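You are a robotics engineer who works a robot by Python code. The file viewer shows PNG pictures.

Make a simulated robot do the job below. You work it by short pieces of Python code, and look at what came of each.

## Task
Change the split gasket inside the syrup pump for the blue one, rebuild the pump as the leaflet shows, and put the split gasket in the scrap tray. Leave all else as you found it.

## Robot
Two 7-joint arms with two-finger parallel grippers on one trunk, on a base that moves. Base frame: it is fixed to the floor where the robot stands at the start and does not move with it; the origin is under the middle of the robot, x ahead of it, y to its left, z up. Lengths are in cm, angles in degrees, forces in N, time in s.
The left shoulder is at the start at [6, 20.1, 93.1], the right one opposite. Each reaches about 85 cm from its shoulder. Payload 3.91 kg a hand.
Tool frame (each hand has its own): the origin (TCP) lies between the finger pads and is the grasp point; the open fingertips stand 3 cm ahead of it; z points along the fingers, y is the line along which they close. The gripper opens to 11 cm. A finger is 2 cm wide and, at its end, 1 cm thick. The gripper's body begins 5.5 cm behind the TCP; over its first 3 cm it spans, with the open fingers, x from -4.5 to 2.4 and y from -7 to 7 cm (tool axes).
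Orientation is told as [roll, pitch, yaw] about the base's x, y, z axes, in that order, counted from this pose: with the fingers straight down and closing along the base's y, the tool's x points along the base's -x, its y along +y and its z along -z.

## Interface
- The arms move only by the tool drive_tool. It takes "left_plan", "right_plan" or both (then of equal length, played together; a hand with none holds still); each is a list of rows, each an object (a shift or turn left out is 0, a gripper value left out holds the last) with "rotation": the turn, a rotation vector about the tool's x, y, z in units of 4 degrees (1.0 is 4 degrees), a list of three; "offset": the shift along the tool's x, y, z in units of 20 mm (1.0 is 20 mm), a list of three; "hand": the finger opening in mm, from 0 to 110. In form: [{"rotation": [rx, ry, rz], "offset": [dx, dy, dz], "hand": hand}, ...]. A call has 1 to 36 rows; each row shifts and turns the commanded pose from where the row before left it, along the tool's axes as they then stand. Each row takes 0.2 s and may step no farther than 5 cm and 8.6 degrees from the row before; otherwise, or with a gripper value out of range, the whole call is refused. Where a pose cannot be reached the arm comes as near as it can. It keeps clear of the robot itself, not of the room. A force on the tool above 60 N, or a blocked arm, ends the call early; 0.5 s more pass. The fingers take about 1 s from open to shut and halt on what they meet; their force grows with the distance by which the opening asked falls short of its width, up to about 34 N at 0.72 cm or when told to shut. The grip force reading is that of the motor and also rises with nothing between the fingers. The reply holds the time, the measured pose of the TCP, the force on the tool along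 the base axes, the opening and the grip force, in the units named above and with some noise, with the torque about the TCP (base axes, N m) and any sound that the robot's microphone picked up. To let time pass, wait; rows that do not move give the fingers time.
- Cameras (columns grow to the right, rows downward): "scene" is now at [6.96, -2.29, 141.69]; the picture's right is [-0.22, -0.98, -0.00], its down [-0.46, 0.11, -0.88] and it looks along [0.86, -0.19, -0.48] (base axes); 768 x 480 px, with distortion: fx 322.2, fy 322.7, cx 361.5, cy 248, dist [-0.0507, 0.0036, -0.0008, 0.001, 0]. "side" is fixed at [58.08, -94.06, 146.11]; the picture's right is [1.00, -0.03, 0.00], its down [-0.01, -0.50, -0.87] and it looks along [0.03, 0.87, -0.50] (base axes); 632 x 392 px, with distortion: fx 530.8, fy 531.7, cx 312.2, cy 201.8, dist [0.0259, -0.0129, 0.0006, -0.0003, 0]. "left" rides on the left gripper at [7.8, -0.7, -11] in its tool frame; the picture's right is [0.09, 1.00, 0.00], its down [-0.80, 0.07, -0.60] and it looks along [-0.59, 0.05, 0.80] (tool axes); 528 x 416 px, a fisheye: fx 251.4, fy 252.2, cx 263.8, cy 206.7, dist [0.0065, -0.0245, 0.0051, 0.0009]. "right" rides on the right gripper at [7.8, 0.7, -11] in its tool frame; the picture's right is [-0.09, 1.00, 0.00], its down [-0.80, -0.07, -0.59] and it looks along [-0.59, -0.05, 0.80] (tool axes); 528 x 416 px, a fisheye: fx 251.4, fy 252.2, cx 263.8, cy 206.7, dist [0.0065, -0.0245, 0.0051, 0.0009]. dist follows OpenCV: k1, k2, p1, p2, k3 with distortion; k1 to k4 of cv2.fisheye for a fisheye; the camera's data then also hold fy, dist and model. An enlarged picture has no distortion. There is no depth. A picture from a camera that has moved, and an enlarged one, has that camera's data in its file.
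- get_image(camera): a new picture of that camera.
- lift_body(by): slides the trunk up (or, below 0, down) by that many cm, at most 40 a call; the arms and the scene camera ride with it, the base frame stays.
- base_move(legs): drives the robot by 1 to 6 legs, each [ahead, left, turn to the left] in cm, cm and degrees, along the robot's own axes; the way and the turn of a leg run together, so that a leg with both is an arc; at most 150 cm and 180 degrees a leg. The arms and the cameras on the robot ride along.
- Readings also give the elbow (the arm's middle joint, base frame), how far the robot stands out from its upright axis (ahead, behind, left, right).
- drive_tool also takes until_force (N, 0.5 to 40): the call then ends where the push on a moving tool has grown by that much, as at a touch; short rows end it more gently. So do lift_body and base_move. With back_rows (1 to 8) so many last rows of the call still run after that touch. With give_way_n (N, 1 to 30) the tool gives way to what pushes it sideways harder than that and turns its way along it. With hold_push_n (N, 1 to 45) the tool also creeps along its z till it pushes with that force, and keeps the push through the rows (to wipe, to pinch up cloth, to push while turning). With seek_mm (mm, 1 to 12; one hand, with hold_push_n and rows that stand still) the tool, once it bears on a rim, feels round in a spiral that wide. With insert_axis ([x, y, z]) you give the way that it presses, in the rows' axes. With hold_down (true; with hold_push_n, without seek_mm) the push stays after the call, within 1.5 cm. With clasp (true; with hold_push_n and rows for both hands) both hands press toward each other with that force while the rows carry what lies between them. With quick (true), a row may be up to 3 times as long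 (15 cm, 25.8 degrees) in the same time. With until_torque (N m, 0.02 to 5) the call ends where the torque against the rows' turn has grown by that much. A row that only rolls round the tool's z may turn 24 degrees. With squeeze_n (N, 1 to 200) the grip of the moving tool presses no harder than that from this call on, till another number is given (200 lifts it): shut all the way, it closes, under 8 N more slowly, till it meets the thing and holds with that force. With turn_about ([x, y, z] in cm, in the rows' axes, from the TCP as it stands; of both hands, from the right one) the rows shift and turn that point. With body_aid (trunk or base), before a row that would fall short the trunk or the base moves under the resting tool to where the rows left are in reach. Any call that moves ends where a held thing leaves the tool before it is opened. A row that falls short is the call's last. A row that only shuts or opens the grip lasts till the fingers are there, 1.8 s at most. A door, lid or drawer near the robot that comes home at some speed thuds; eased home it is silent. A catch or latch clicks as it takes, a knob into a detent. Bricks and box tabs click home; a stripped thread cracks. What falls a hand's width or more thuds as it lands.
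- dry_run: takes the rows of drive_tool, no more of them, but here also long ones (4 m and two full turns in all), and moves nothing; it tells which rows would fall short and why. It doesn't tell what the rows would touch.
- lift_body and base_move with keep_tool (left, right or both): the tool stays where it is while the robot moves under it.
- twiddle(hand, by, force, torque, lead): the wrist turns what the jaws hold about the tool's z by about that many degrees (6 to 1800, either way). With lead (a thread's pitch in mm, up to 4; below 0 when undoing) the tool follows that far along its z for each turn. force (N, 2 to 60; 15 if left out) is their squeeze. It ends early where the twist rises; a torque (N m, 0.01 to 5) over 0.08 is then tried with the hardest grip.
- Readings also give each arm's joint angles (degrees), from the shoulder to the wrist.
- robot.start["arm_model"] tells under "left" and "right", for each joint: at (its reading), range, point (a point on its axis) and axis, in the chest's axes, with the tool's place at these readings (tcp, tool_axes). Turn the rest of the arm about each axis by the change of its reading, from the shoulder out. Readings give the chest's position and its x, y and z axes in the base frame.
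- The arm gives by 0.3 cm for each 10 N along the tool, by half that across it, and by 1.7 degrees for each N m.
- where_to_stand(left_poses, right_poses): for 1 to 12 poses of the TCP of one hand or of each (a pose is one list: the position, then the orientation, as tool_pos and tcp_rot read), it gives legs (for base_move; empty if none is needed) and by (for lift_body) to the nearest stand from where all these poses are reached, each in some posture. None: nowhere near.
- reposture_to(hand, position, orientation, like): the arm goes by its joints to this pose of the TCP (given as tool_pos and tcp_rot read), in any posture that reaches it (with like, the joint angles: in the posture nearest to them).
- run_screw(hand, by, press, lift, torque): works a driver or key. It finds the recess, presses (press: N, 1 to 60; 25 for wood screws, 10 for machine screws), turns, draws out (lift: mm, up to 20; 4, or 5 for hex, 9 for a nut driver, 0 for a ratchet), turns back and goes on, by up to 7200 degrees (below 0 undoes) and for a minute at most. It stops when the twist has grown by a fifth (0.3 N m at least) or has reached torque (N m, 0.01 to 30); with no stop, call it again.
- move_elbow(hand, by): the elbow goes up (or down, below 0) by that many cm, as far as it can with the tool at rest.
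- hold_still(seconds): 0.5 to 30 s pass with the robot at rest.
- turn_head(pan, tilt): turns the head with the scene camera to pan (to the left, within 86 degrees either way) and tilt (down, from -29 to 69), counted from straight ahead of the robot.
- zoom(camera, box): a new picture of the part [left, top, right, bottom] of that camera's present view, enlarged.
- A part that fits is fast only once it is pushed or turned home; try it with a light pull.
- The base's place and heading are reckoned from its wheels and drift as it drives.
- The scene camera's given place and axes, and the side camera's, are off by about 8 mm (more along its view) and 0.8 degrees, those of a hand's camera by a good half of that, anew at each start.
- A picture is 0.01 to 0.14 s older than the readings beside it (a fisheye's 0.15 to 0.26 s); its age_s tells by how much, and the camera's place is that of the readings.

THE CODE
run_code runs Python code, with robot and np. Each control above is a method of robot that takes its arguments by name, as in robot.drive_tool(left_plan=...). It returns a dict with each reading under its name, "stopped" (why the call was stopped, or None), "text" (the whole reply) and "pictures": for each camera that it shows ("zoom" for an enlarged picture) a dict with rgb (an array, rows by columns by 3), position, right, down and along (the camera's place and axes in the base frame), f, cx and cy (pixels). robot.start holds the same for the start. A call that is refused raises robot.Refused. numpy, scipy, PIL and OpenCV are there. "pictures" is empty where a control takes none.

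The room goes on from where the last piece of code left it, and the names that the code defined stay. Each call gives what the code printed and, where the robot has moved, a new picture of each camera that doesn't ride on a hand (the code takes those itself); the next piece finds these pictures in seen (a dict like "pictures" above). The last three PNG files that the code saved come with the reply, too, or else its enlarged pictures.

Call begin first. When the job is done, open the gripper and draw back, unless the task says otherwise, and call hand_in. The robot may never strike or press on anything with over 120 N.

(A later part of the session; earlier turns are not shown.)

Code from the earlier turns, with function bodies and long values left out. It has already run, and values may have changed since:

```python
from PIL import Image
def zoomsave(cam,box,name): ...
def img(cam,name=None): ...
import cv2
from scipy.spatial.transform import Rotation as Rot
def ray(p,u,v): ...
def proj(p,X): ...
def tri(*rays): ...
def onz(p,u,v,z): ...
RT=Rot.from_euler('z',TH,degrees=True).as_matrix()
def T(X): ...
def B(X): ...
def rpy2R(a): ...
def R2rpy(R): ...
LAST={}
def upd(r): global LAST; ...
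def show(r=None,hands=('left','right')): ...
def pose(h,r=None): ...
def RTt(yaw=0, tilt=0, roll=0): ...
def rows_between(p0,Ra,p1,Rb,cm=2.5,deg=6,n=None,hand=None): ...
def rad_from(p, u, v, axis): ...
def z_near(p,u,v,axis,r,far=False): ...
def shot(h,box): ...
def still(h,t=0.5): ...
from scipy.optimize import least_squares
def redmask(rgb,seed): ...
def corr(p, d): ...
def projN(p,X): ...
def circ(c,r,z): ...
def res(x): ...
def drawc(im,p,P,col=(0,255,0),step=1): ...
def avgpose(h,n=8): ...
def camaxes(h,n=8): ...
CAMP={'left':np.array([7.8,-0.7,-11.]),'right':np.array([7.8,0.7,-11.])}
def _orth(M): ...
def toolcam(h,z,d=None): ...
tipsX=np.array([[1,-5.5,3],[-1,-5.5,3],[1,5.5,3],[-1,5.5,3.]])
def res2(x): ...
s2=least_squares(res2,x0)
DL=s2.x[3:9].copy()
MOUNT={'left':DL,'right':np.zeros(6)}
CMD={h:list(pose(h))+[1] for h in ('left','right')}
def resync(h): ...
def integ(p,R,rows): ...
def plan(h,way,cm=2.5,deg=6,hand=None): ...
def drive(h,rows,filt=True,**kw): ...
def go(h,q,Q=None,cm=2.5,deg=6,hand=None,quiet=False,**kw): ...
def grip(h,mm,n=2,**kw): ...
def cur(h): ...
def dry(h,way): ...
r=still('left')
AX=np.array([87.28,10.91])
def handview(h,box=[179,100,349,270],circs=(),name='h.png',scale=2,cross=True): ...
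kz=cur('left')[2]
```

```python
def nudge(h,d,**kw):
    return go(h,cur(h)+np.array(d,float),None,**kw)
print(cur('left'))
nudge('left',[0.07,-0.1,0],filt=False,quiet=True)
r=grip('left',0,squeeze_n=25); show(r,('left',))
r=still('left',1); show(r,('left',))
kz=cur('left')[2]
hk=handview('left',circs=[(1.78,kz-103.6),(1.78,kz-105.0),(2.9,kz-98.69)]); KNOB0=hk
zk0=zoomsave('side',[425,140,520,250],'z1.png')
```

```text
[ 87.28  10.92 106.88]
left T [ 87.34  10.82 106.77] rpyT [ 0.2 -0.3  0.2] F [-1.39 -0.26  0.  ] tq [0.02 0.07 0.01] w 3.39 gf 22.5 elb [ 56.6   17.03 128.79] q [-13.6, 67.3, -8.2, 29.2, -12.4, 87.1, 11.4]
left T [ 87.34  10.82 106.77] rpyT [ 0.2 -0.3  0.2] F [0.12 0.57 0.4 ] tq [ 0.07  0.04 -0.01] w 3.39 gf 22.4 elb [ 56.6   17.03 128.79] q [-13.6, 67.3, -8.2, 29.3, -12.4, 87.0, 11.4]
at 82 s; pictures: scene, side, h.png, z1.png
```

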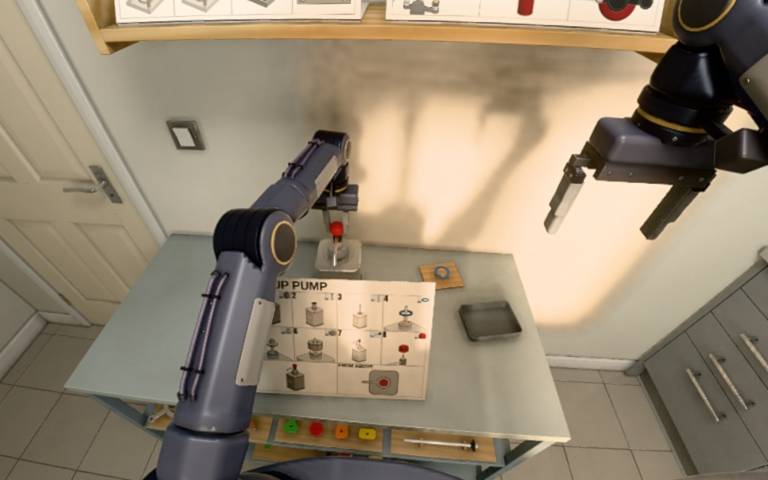

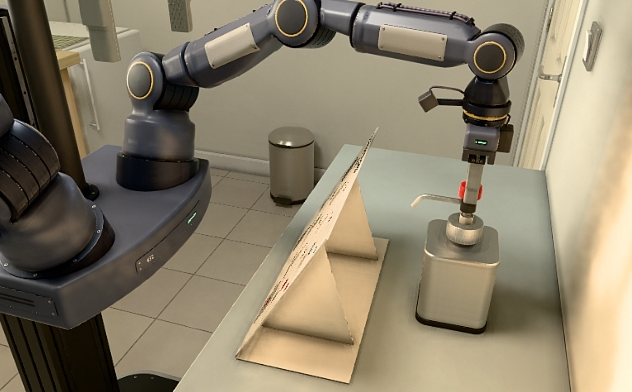

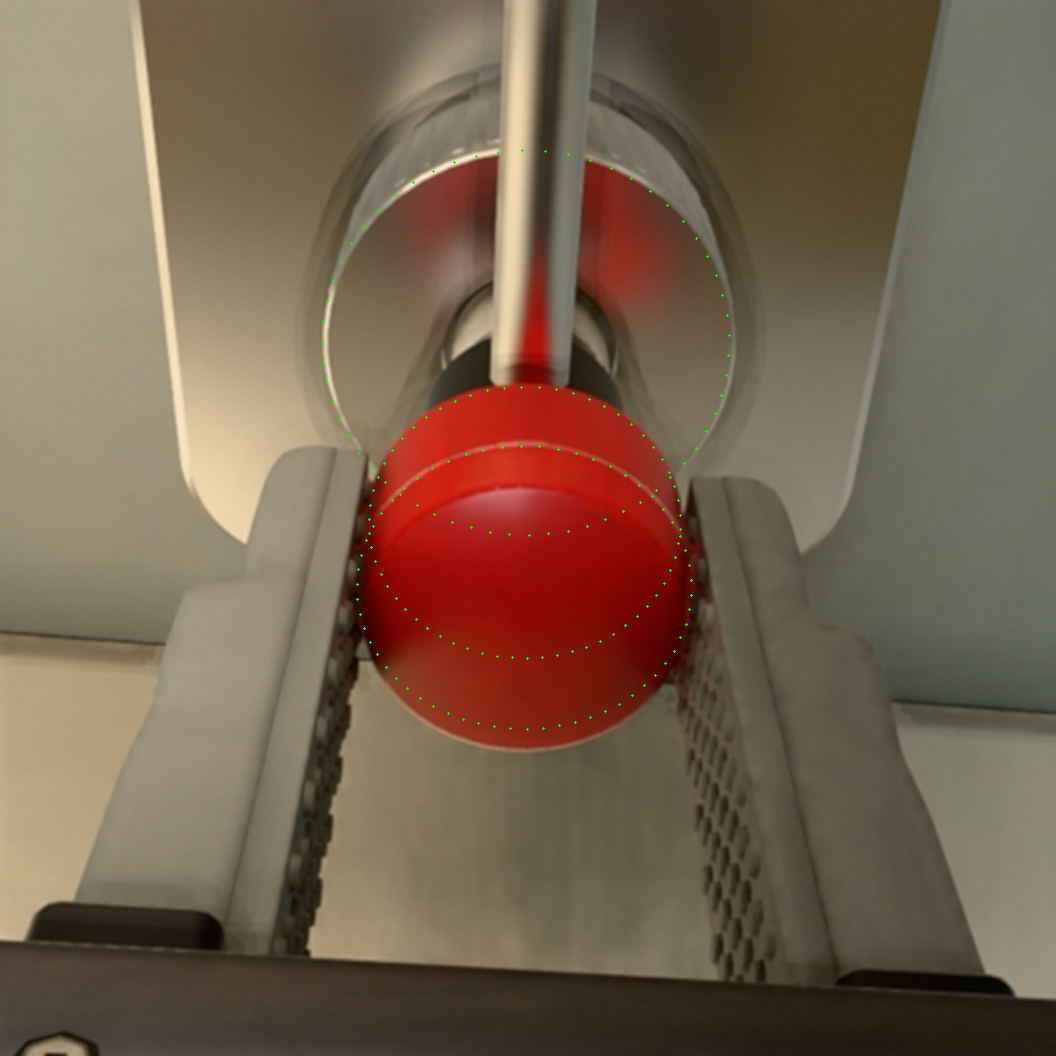

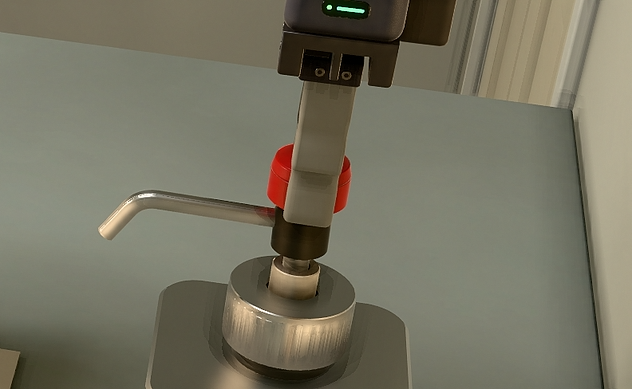

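```python
print(cur('left'))
for i in range(6):
    r=nudge('left',[0,0,0.2],cm=0.1,until_force=12,filt=False)
    if r['stopped']: break
zoomsave('side',[425,140,520,250],'z1.png')
```

```text
[ 87.35  10.82 106.88]
left T [ 87.33  10.9  106.89] rpyT [ 0.2 -0.4  0.2] F [ 1.45  1.34 -1.6 ] tq [ 0.04 -0.04  0.01] w 3.39 gf 22.5 elb [ 56.2   16.82 128.96] q [-13.7, 67.1, -8.2, 29.5, -12.4, 87.0, 11.5]
left T [ 87.36  10.84 107.19] rpyT [ 0.3 -0.3  0.2] F [-0.42  0.91 -1.1 ] tq [0.1  0.04 0.01] w 3.39 gf 22.2 elb [ 56.73  16.83 128.77] q [-13.7, 67.3, -8.3, 28.7, -12.4, 87.7, 11.5]
left T [ 87.34  10.91 107.26] rpyT [ 0.1 -0.4  0.2] F [ 0.06  1.08 -1.1 ] tq [ 0.04 -0.07  0.02] w 3.39 gf 22.4 elb [ 56.37  16.98 129.17] q [-13.7, 66.9, -8.2, 29.1, -12.4, 87.5, 11.4]
left T [ 87.39  10.77 107.39] rpyT [ 0.3 -0.4  0.2] F [-0.01  1.26 -2.2 ] tq [ 0.04 -0.01  0.  ] w 3.39 gf 21.9 elb [ 56.19  16.82 129.11] q [-13.9, 67.0, -8.3, 28.7, -12.4, 87.9, 11.5]
left T [ 87.3   10.7  107.82] rpyT [ 0.2 -0.3  0.2] F [ 1.67  1.62 -1.1 ] tq [ 0.06 -0.02  0.01] w 3.39 gf 22.7 elb [ 56.16  16.74 128.98] q [-13.9, 67.2, -8.2, 27.8, -12.4, 88.7, 11.3]
left T [ 87.35  10.8  108.  ] rpyT [ 0.2 -0.3  0.2] F [-0.48  0.79 -1.5 ] tq [0.09 0.03 0.01] w 3.39 gf 22.7 elb [ 56.16  16.74 128.98] q [-13.9, 67.2, -8.2, 27.4, -12.4, 89.1, 11.3]
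at 87 s; pictures: scene, side, z1.png
```

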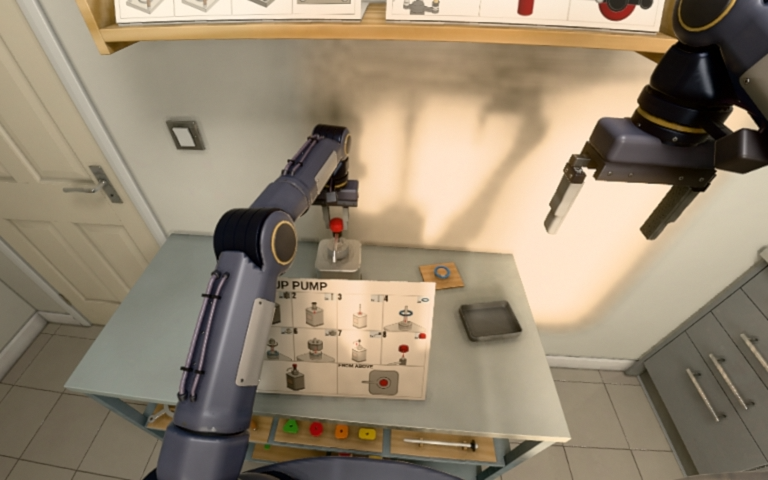

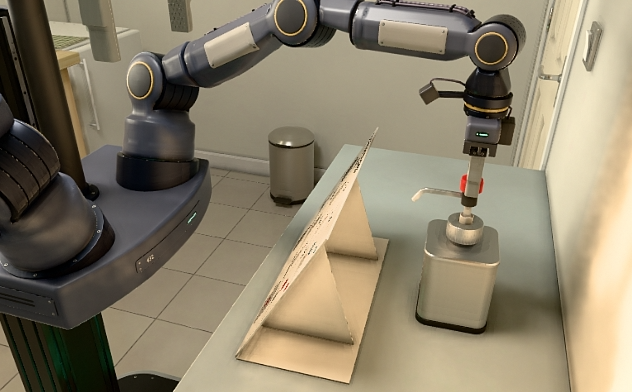

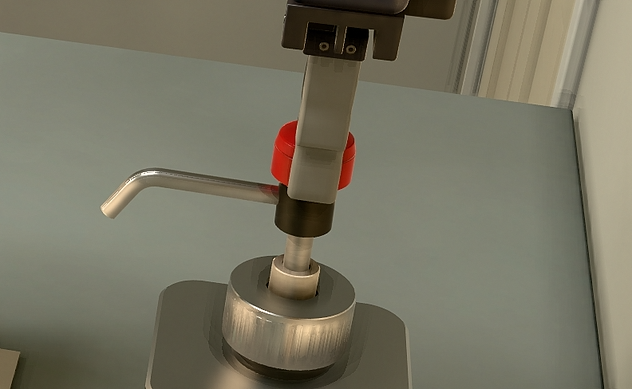

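```python
AX=np.array([87.35,10.83])
RG=RTt(78,70); a_=T(RG[:,2]); print(a_,T(RG[:,0]))
PG=np.array([*AX,101.6])-2.2*a_
resync('right')
dry('right',[([76,-27,120],RTt(40,35)),(PG-16*a_,RG),(PG-8*a_,RG),(PG,RG)])
def segd(P,A,Bq):
    t=np.clip((P-A)@(Bq-A)/((Bq-A)@(Bq-A)),0,1); return np.linalg.norm(P-(A+t*(Bq-A)))
LEAF=[np.array([69.3,-13.2,107.3])*(1-t)+np.array([68.0,29.0,107.3])*t for t in np.linspace(0,1,30)]+[np.array([69.3,-13.2,107.3])*(1-t)+np.array([54.5,-13.6,80.3])*t for t in np.linspace(0,1,20)]
def clear(h):
    p,R=pose(h); e=T(LAST[h+'_elbow']); w=T(p-20.5*R[:,2]); c=T(p+R@CAMP[h]); tp=T(p)
    print(h,'wrist',w,'elbow',e,'cam',c,'| leaflet dist: forearm %.1f hand %.1f cam %.1f'%(min(segd(P,e,w) for P in LEAF),min(segd(P,tp,w) for P in LEAF),min(np.linalg.norm(P-c) for P in LEAF)))
go('right',[76,-27,120],RTt(40,35),cm=3,hand=40); clear('right')
go('right',PG-16*a_,RG,cm=2.5); clear('right')
```

```text
[ 0.2   0.92 -0.34] [-0.07 -0.33 -0.94]
every row is in reach
right T [ 75.85 -26.8  120.02] rpyT [ -0.  -35.   39.9] F [ 0.54 -0.98 -1.4 ] tq [ 0.01 -0.03 -0.01] w 3.97 gf 0.0 elb [ 35.69 -35.39 142.86] q [21.1, 18.2, 19.2, 84.0, -0.5, 52.9, -48.7]
right wrist [ 66.83 -34.34 136.81] elbow [ 35.69 -35.39 142.86] cam [ 65.66 -34.4  124.56] | leaflet dist: forearm 36.4 hand 19.7 cam 27.6
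right T [ 83.59  -5.87 107.83] rpyT [  1.  -70.   77.2] F [ 0.51  0.07 -0.3 ] tq [0.03 0.03 0.01] w 3.97 gf 0.1 elb [ 53.18 -38.28 124.71] q [25.9, 62.3, 44.3, 69.7, 15.5, 47.5, -95.4]
right wrist [ 79.67 -24.74 114.84] elbow [ 53.18 -38.28 124.71] cam [ 80.21 -18.45 104.27] | leaflet dist: forearm 17.2 hand 13.1 cam 12.5
at 93 s; pictures: scene, side
```

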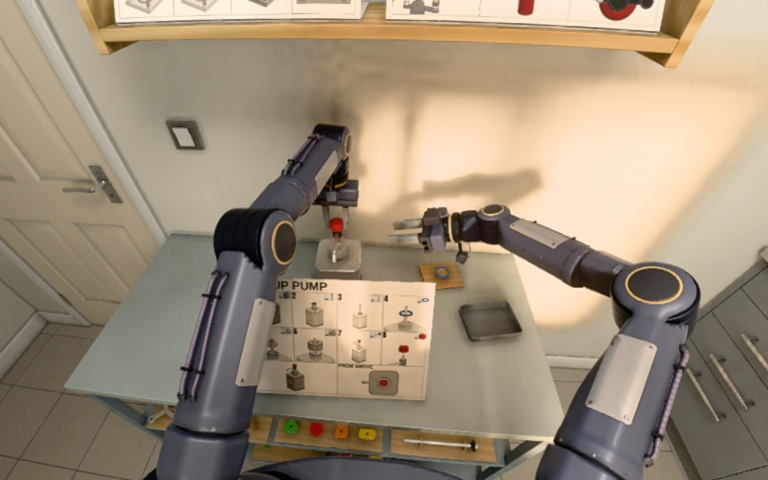

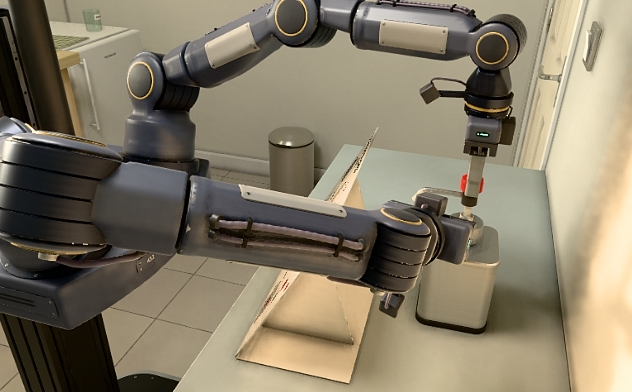

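```python
go('left',[*cur('left')[:2],109.3],None,cm=0.3,until_force=8,filt=False)
r=upd(robot.move_elbow(hand='right',by=4)); 
go('right',PG-7*a_,RG,cm=1.5); clear('right')
pr=img('right','r.png')
zr=shot('right',[150,90,380,290]); Image.fromarray(zr['rgb']).resize((1056,1056)).save('z1.png'); zr['pose']=pose('right'); print(zr['rgb'].shape)
show(None,('left',))
```

```text
left T [ 87.34  10.74 109.28] rpyT [ 0.3 -0.1  0.1] F [ 0.13 -0.06 -0.7 ] tq [ 0.   -0.01  0.02] w 3.39 gf 22.8 elb [ 56.18  16.59 129.4 ] q [-14.2, 66.8, -8.3, 25.8, -12.4, 91.1, 11.1]
right T [ 85.6    2.49 104.88] rpyT [  1.2 -70.   77. ] F [ 0.88  0.2  -0.3 ] tq [ 0.03  0.01 -0.01] w 3.97 gf 0.1 elb [ 56.45 -30.74 124.97] q [10.0, 66.7, 28.3, 63.0, 33.7, 44.6, -104.4]
right wrist [ 81.68 -16.38 111.89] elbow [ 56.45 -30.74 124.97] cam [ 82.21 -10.09 101.32] | leaflet dist: forearm 11.9 hand 13.4 cam 14.3
(528, 528, 3)
left T [ 87.26  10.93 109.2 ] rpyT [ 0.3 -0.1  0.1] F [-0.12 -0.25 -1.5 ] tq [-0.05 -0.05 -0.02] w 3.39 gf 23.0 elb [ 56.18  16.59 129.4 ] q [-14.2, 66.7, -8.3, 26.1, -12.4, 90.9, 11.1]
at 98 s; pictures: scene, side, r.png, z1.png
```

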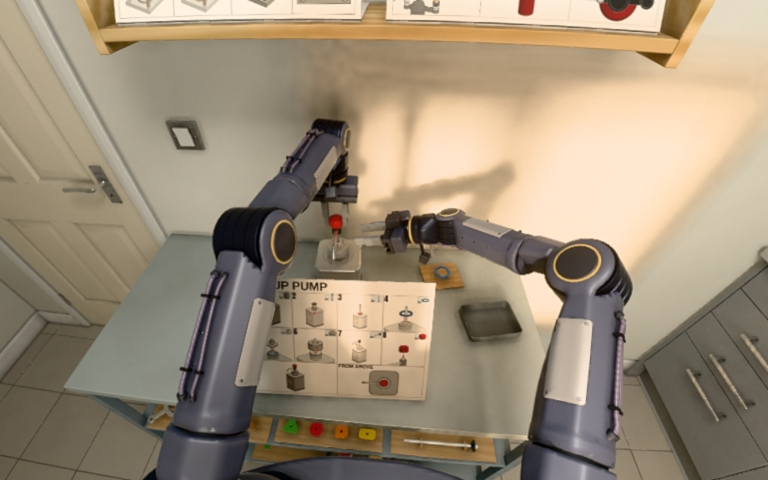

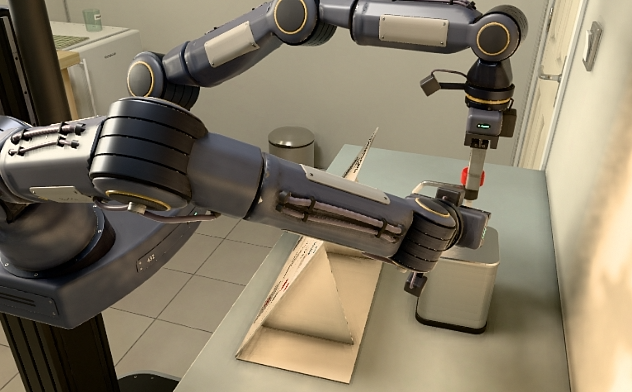

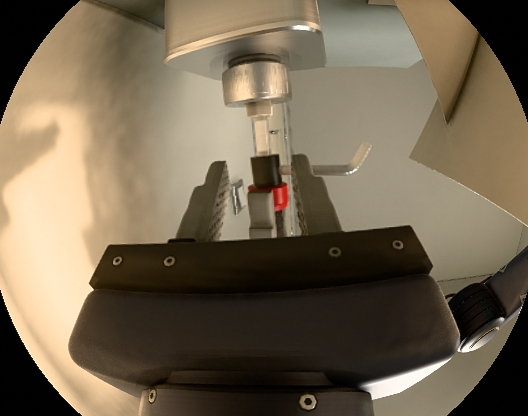

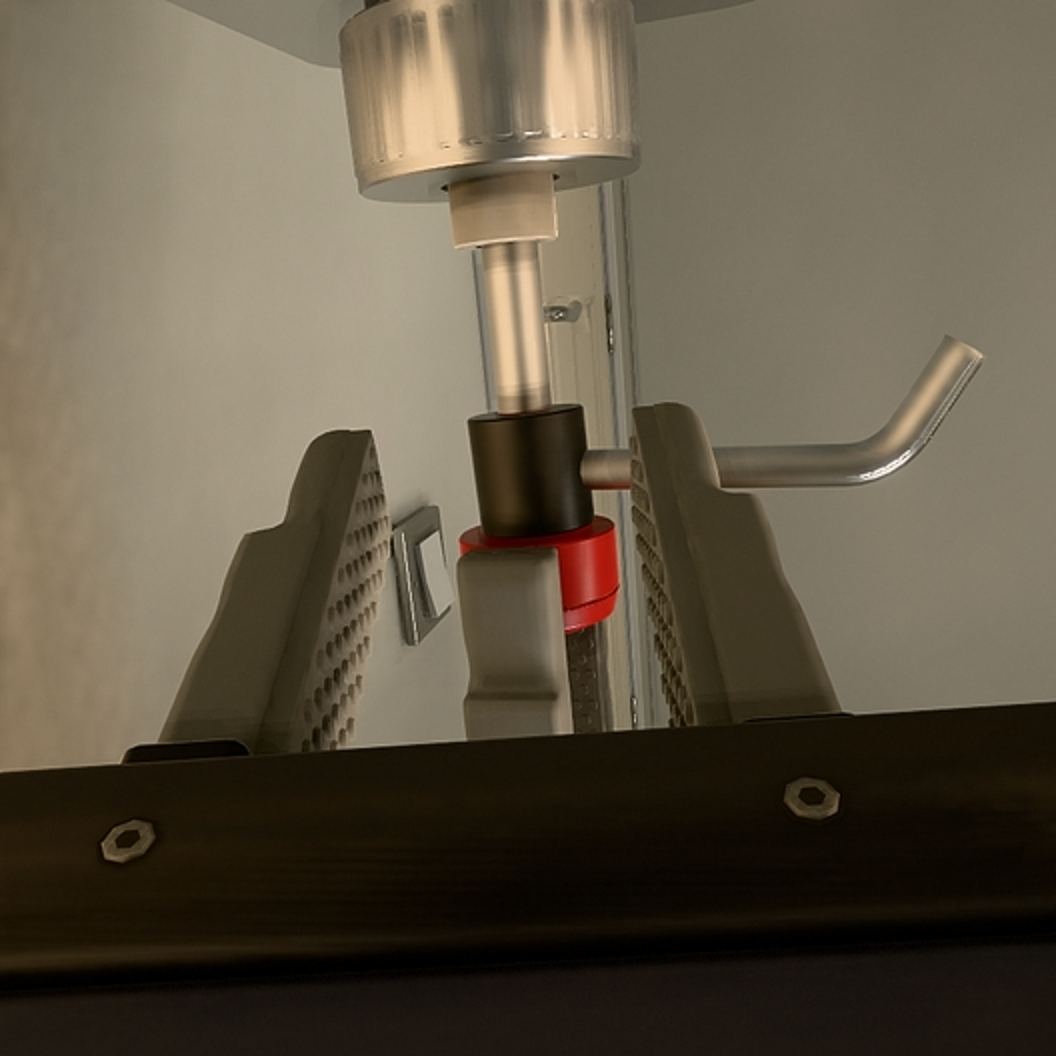

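```python
grip('right',110,n=3)
zf2=shot('right',[140,140,390,270]); Image.fromarray(zf2['rgb']).resize((1056,1056)).save('z1.png')
grip('right',36,n=3)
print(projN(toolcam('right',zf2),tipsX*[0.96,1,1])*2)
print(projN(toolcam('right',zr),tipsX*[0.96,2/5.5,1])*2)
```

```text
[[183.48 389.99]
 [215.81 486.73]
 [859.54 336.18]
 [845.6  440.09]]
[[387.7  444.27]
 [406.75 547.14]
 [643.23 423.93]
 [644.8  529.51]]
at 101 s; pictures: scene, side, z1.png
```

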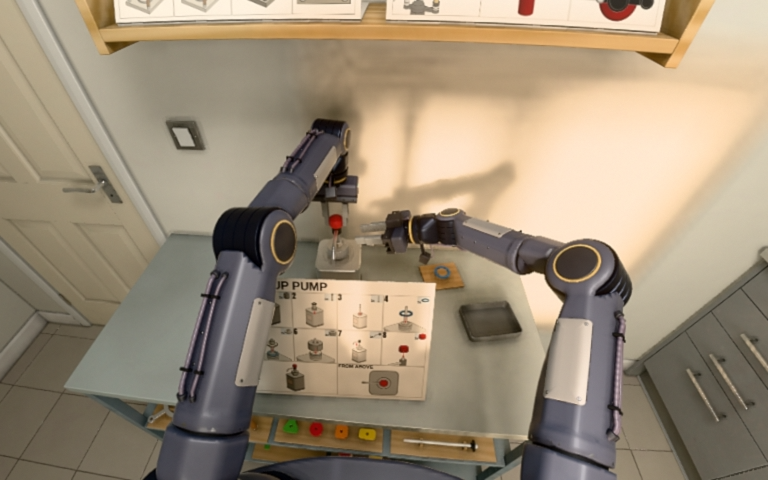

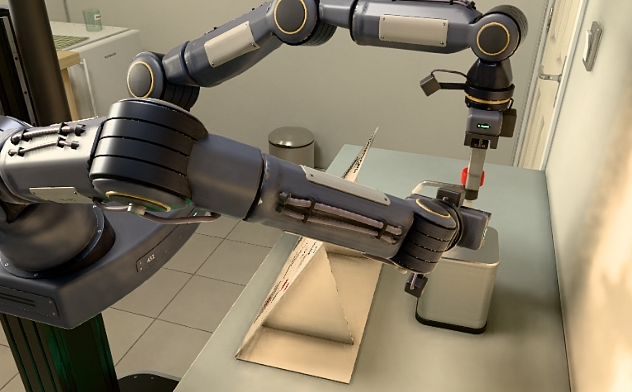

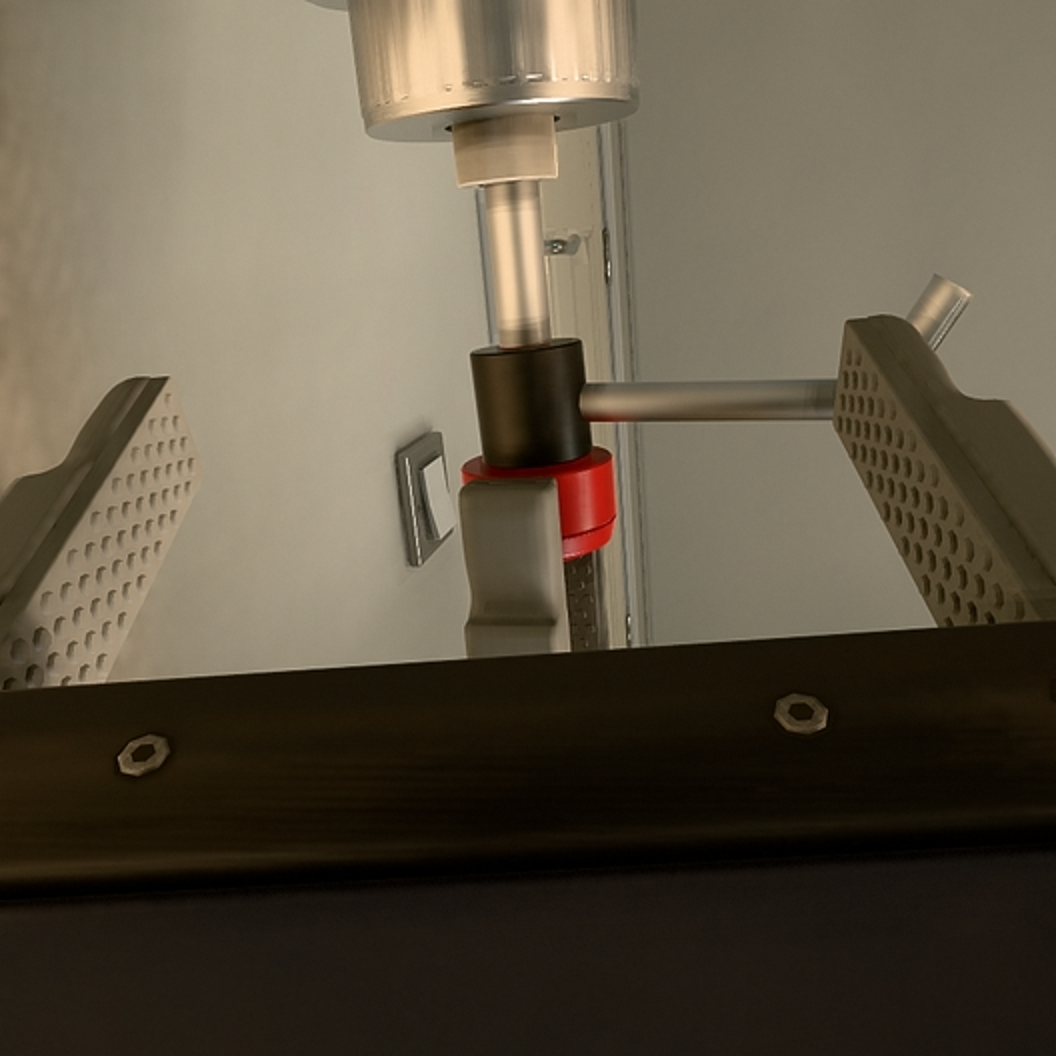

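```python
tipsU2=np.array([[168,377],[201,470],[846,320],[833,421.]])/2-0.25
def worldcam(h,z,p,R,d=None):
    q=toolcam(h,z,MOUNT[h] if d is None else d); q=dict(q)
    q['position']=p+R@q['position']
    for k in ('right','down','along'): q[k]=R@q[k]
    return q
def rs(d): return np.r_[(projN(toolcam('right',zf2,d),tipsX*[0.96,1,1])-tipsU2).ravel(),d[:3]/0.45,d[3:]/0.45]
s3=least_squares(rs,np.zeros(6)); print(s3.x,s3.fun); MOUNT['right']=s3.x
q=worldcam('right',zr,*CMD['right'][:2]); axb=B([*AX,0])
print(cur('right'),R2rpy(RT.T@CMD['right'][1]))
H=lambda u,v:(u/2-.25,v/2-.25)
for n,pts in dict(collar=[(357,178),(640,160)],collarb=[(340,35),(633,5)],sleeve=[(454,245),(556,237)],rod=[(490,330),(545,328)],hub=[(468,422),(583,410)],hubtop=[(481,530),(594,522)],knob=[(461,542),(614,524)]).items():
    print(n,[rad_from(q,*H(*a),axb) for a in pts])
print('collar top',z_near(q,*H(495,158),axb,2.9),'sleeve top',z_near(q,*H(505,241),axb,1.08),'hub bottom',z_near(q,*H(526,414),axb,1.3),'hub top',z_near(q,*H(537,535),axb,1.3))
for nme,a in dict(tip=(965,346),tiplow=(949,335),bend=(870,463),root=(585,468)).items():
    o,d=ray(q,*H(*a)); o=T(o); d=T(d); print(nme,o+d*(AX[1]-o[1])/d[1])
```

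```text
[-0.26  0.08  0.17  0.21  0.2   0.04] [-0.02 -1.25  0.4   1.18 -0.18 -0.93 -0.14  1.18 -0.58  0.17  0.38  0.48
  0.45  0.08]
[ 85.56   2.4  104.78] [  0.3  -70.    77.75]
collar [(2.76, 98.47), (-2.93, 98.62)]
collarb [(2.75, 95.93), (-2.93, 95.9)]
sleeve [(0.96, 99.86), (-1.15, 99.88)]
rod [(0.38, 101.6), (-0.78, 101.65)]
hub [(1.04, 103.46), (-1.46, 103.42)]
hubtop [(0.99, 105.85), (-1.54, 105.88)]
knob [(1.46, 106.07), (-1.98, 105.95)]
collar top 98.71 sleeve top 99.94 hub bottom 103.29 hub top 105.81
tip [ 78.37  10.83 102.66]
tiplow [ 78.66  10.83 102.43]
bend [ 80.06  10.83 104.82]
root [ 85.91  10.83 104.63]
at 101 s; pictures: none, as the robot has not moved
```

```python
PG=np.array([AX[0]-0.2,AX[1],101.55])-2.2*a_
go('right',PG-3*a_,RG,cm=1,until_force=5); clear('right')
go('right',PG,RG,cm=0.5,until_force=4); clear('right')
zr=shot('right',[170,90,360,280]); Image.fromarray(zr['rgb']).resize((1056,1056)).save('z1.png')
q=toolcam('right',zr,MOUNT['right']); print(projN(q,[[0,0,2.2]])*2)
```

```text
right T [ 86.02   6.22 103.34] rpyT [ -0.6 -69.8  78.7] F [0.19 0.38 0.3 ] tq [ 0.01 -0.01 -0.01] w 3.59 gf 0.2 elb [ 57.55 -28.19 123.6 ] q [6.3, 70.9, 28.4, 59.5, 33.1, 41.9, -104.0]
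right wrist [ 82.04 -12.6  110.42] elbow [ 57.55 -28.19 123.6 ] cam [82.68 -6.37 99.82] | leaflet dist: forearm 9.8 hand 13.1 cam 15.5
right T [ 86.71   8.96 102.41] rpyT [ -0.7 -69.7  78.7] F [-0.35  0.73 -1.  ] tq [-0.02 -0.01  0.03] w 3.59 gf 0.0 elb [ 59.04 -25.77 122.23] q [3.3, 74.5, 28.2, 55.5, 32.8, 40.9, -103.2]
right wrist [ 82.7   -9.84 109.52] elbow [ 59.04 -25.77 122.23] cam [83.34 -3.64 98.91] | leaflet dist: forearm 8.7 hand 13.7 cam 16.6
[[499.31 512.56]]
at 105 s; pictures: scene, side, z1.png
```

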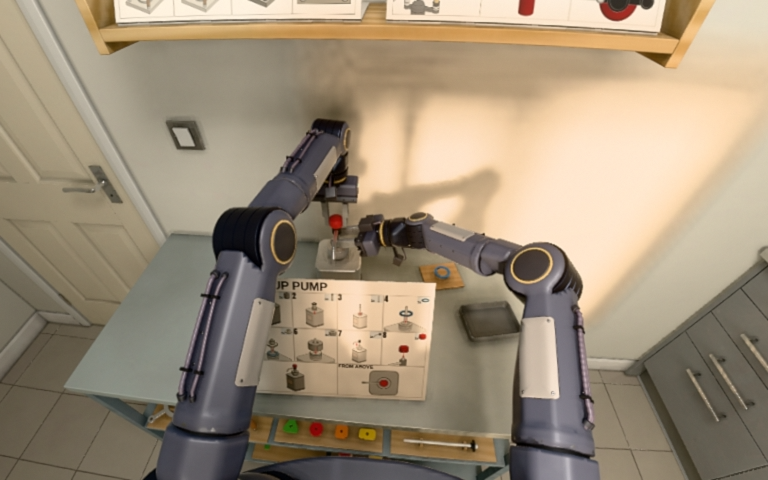

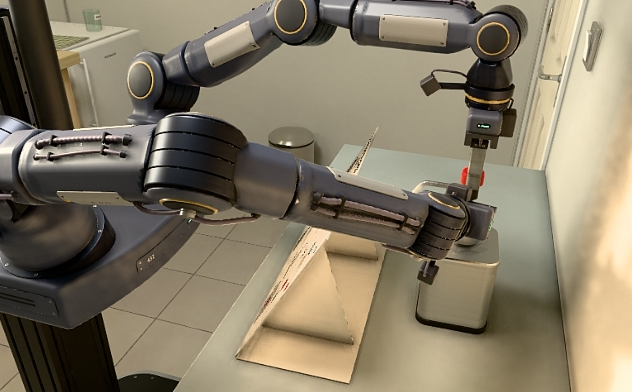

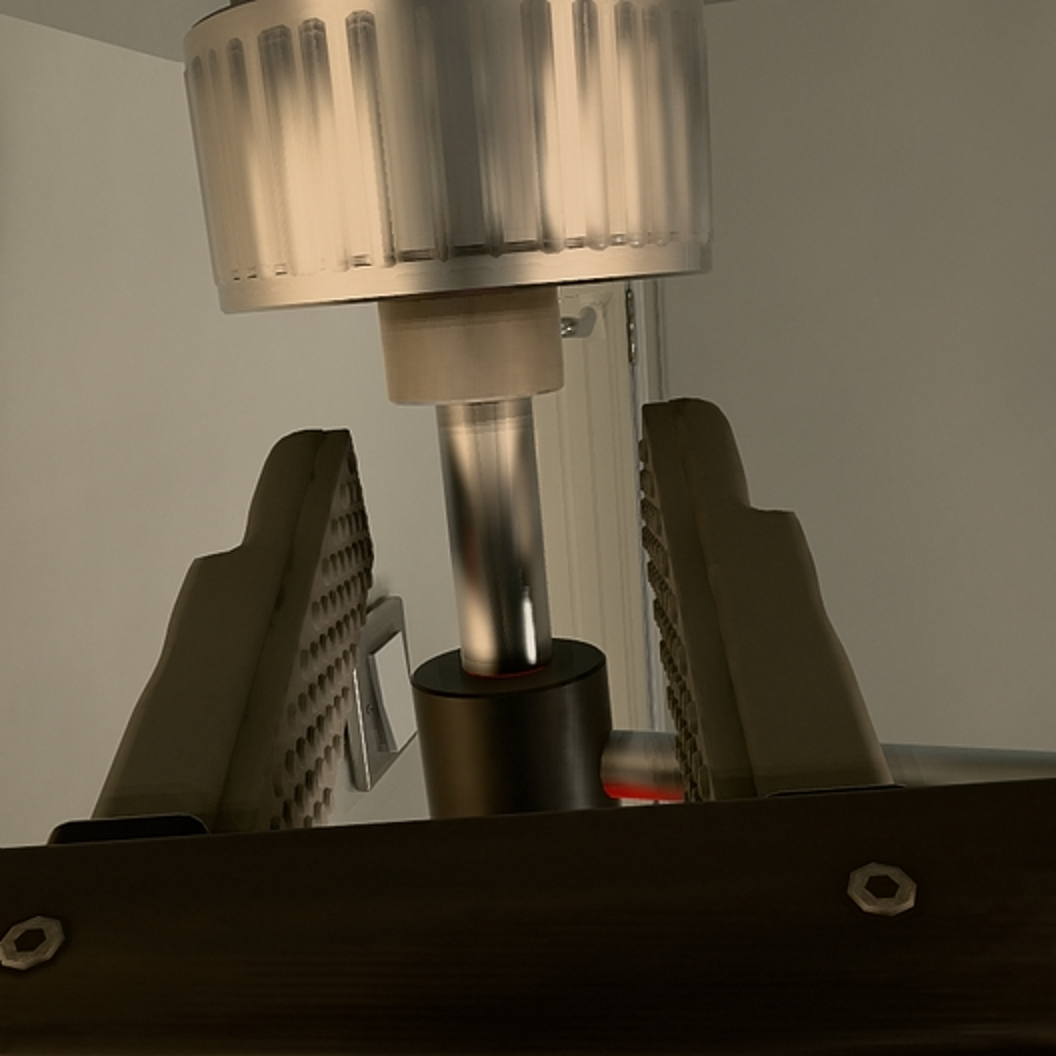

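```python
r=grip('right',0,squeeze_n=34); r=still('left',1); show()
r=grip('left',0,squeeze_n=32)
for i in range(8):
    r=nudge('left',[0,0,0.15],cm=0.075,until_force=15,filt=False,quiet=True)
    print(i,T(r['left_tool_pos']),T(r['left_force']),T(r['right_force']),r['left_width'],r['right_width'],r['stopped'])
    if r['stopped'] or r['left_force'][2]<-25: break
zr=shot('right',[170,90,360,280]); Image.fromarray(zr['rgb']).save('z1.png')
zoomsave('scene',[300,190,390,270],'z2.png')
```

```text
left T [ 87.26  10.93 109.21] rpyT [0.3 0.  0.1] F [ 0.45 -1.01 -2.1 ] tq [-0.04  0.01  0.  ] w 3.39 gf 22.8 elb [ 56.38  16.54 129.26] q [-14.2, 66.7, -8.3, 26.2, -12.4, 90.9, 11.1]
right T [ 86.82   8.82 102.14] rpyT [ -0.4 -70.2  78.3] F [ 2.  -0.9 -0.5] tq [-0.02 -0.03 -0.09] w 1.09 gf 33.9 elb [ 58.54 -26.12 121.86] q [3.6, 74.8, 28.5, 55.3, 33.0, 41.0, -103.6]
0 [ 87.28  10.94 109.23] [-0.41 -0.67 -2.9 ] [ 2.63 -0.58  1.3 ] 3.42 1.09 None
1 [ 87.39  10.88 109.33] [-1.18  1.29 -3.4 ] [ 2.12 -0.97  2.8 ] 3.42 1.09 None
2 [ 87.38  10.9  109.38] [-1.51 -1.15 -5.8 ] [ 1.75 -1.1   4.9 ] 3.42 1.09 None
3 [ 87.48  10.84 109.36] [-0.98  0.72 -7.4 ] [ 2.26 -1.98  6.  ] 3.42 1.09 None
  >> heard: pop
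4 [ 87.27  10.9  109.87] [2.39 1.34 0.6 ] [ 1.05 -0.59 -2.1 ] 3.42 1.09 None
5 [ 87.23  10.77 109.99] [ 0.28  1.36 -1.  ] [ 1.17 -0.34 -2.2 ] 3.42 1.09 None
6 [ 87.41  10.86 110.07] [-0.06 -0.44  0.6 ] [ 1.87 -1.16 -1.  ] 3.42 1.09 None
7 [ 87.38  10.86 110.3 ] [-0.58  1.07  0.6 ] [ 3.71 -1.59 -1.5 ] 3.42 1.09 None
at 115 s; pictures: scene, side, z1.png, z2.png
```

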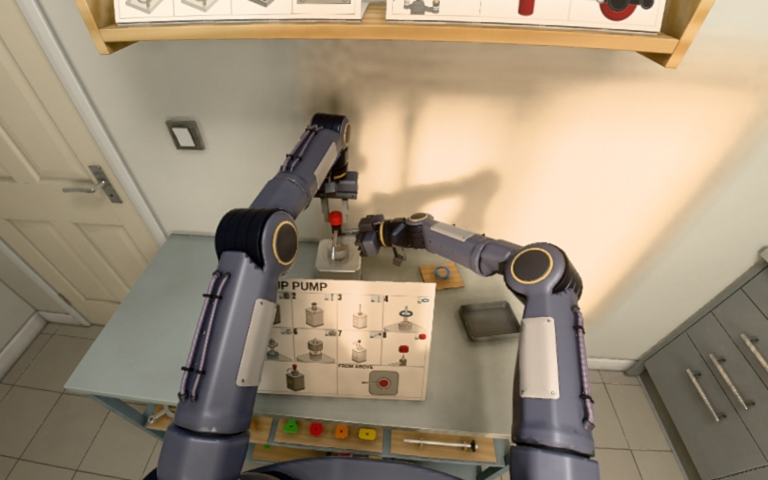

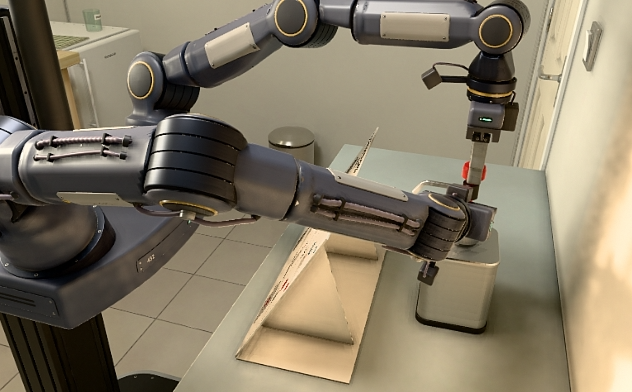

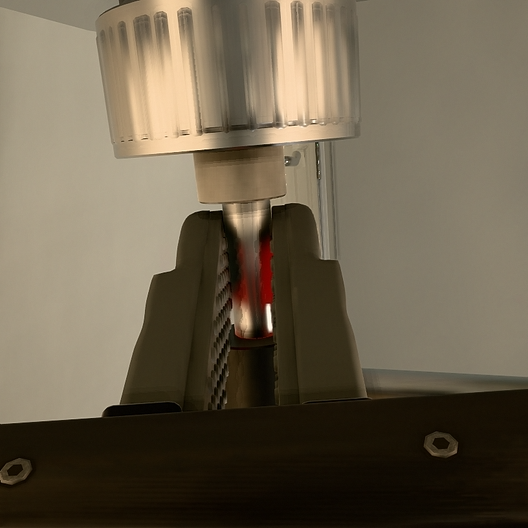

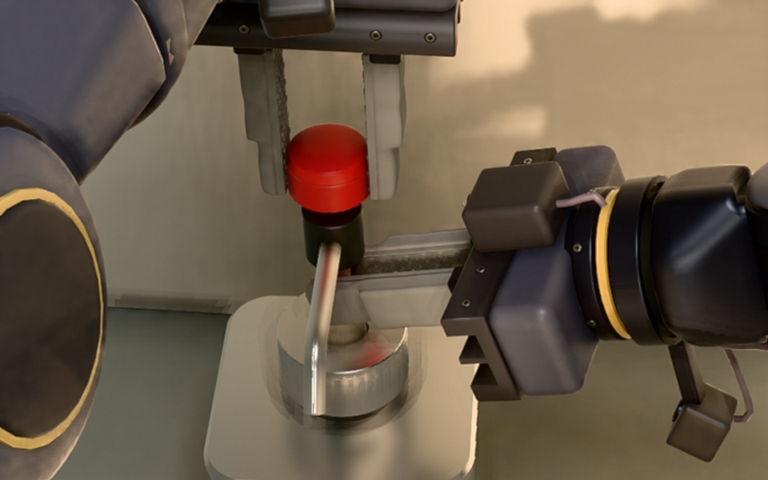

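```python
go('left',[*cur('left')[:2],111.6],None,cm=0.2,until_force=6,filt=False)
zoomsave('side',[430,140,510,220],'z1.png')
zoomsave('scene',[310,195,370,255],'z2.png')
kz=cur('left')[2]
hk=handview('left',circs=[(1.78,106.88-103.6),(1.78,106.88-105.0)],scale=1)
```

```text
left T [ 87.3   10.91 111.44] rpyT [0.4 0.1 0.2] F [ 0.57 -0.44 -0.1 ] tq [ 0.02 -0.    0.01] w 3.42 gf 33.7 elb [ 56.37  16.23 129.06] q [-14.5, 67.5, -8.3, 20.7, -12.4, 95.6, 10.5]
at 116 s; pictures: scene, side, z1.png, z2.png, h.png
```

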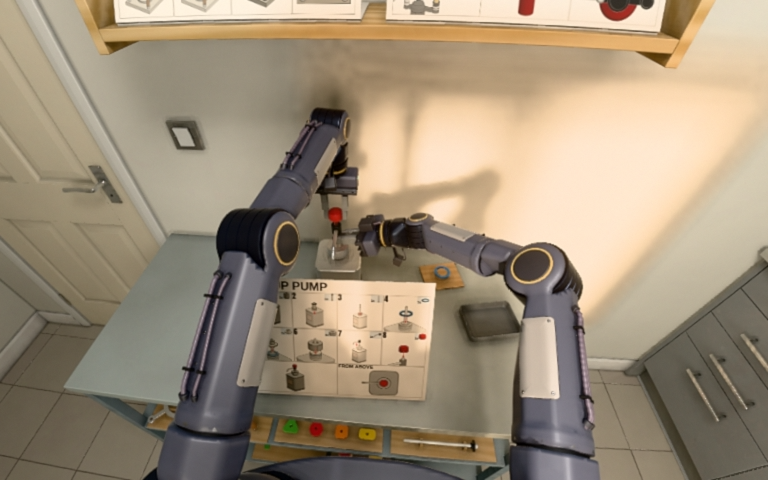

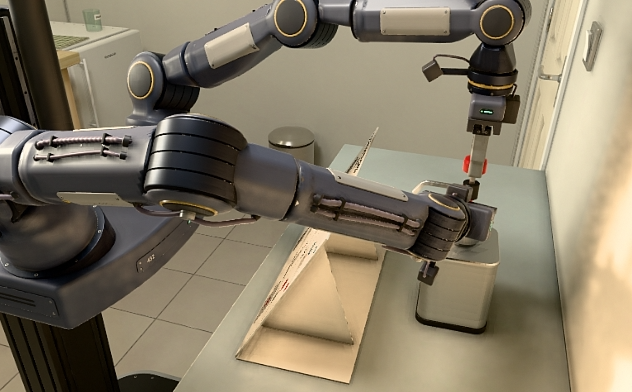

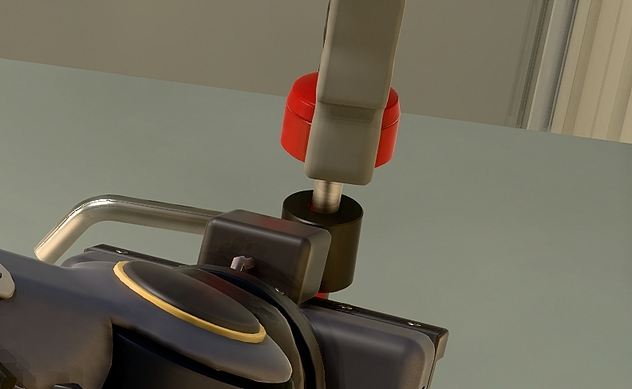

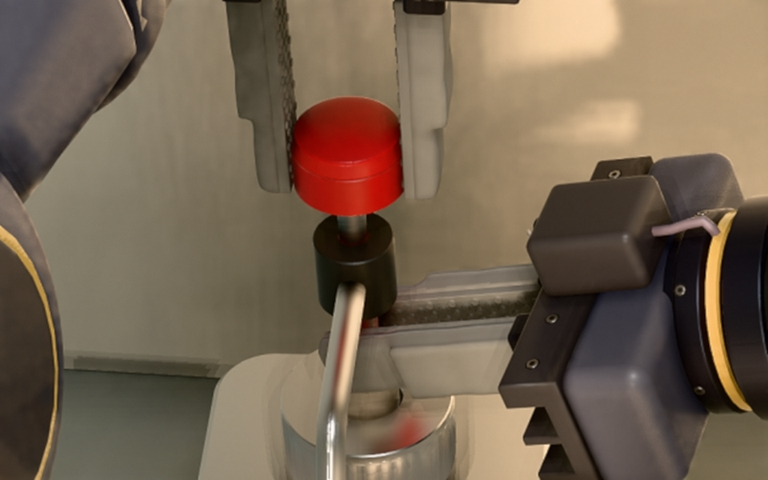

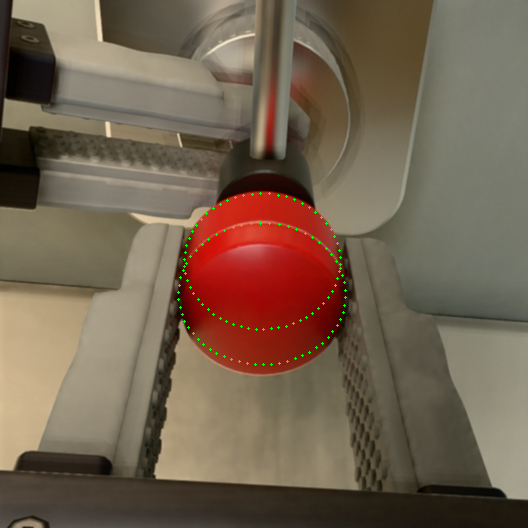

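```python
go('left',[83,11.5,111.8],None,cm=0.5,until_force=3,quiet=True)
go('left',[78,16,115],RTt(0),cm=2,quiet=True)
go('left',[70,60,113],RTt(0),cm=3.5,quiet=True)
go('left',[70,60,85],RTt(0),cm=3)
r=go('left',[70,60,82.6],None,cm=0.12,until_force=2.5)
hk=handview('left',circs=[(1.78,106.88-103.6),(1.78,106.88-105.0)],scale=1)
```

```text
left T [70.11 59.95 84.83] rpyT [0.3 0.1 0.2] F [-0.07  0.51 -0.1 ] tq [ 0.02  0.01 -0.01] w 3.42 gf 33.4 elb [ 49.78  42.65 122.11] q [39.2, 63.1, -11.2, 45.3, -5.4, 57.9, -40.5]
  >> stopped in row 19 (left hand): the force on the tool changed by as much as was asked; the commanded pose now lies on the row's line, as far along as the tool got
left T [70.12 60.06 83.05] rpyT [0.3 0.1 0.2] F [ 0.13 -0.38  0.5 ] tq [-0.04 -0.01  0.01] w 3.42 gf 33.6 elb [ 49.92  42.49 120.72] q [39.9, 65.7, -11.0, 43.3, -5.3, 57.3, -40.6]
STOPPED stopped in row 19 (left hand): the force on the tool changed by as much as was asked; the commanded pose now lies on the row's line, as far along as the tool got
at 131 s; pictures: scene, side, h.png
```

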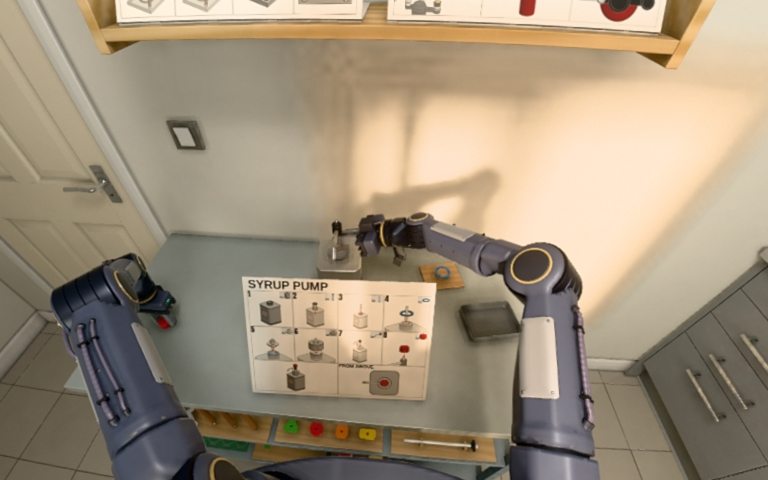

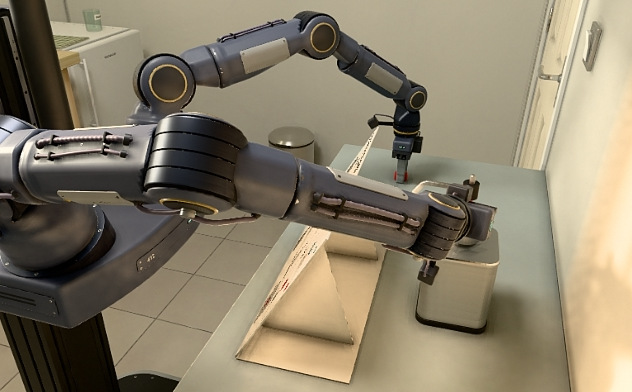

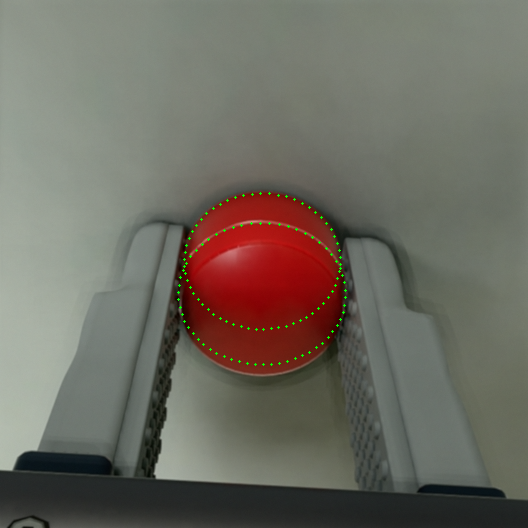

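```python
PARK={'knob':T(pose('left')[0])}
grip('left',55,n=3)
go('left',[70.1,60.05,88],None,cm=1.5,quiet=True)
hk=handview('left',box=[179,80,349,250],circs=[(1.75,88-79.9),(1.75,88-81.3)],scale=1,name='h0.png')
go('left',[70,58,113],RTt(0),cm=3.5,quiet=True)
go('left',[80,14,114],RTt(0),cm=3.5,quiet=True)
go('left',[87.25,10.83,111.5],RTt(0),cm=2,hand=50)
kz=cur('left')[2]
hk=handview('left',box=[179,50,349,220],circs=[(1.25,kz-105.85),(1.25,kz-103.3)])
zoomsave('side',[410,150,510,220],'z1.png')
```

```text
left T [ 87.22  10.85 111.7 ] rpyT [ 0.  -0.2  0.2] F [0.15 0.79 0.3 ] tq [ 0.05 -0.    0.  ] w 5.0 gf 0.0 elb [ 56.18  16.32 129.01] q [-14.5, 67.2, -7.8, 20.8, -12.5, 95.7, 10.7]
at 141 s; pictures: scene, side, h0.png, h.png, z1.png
```

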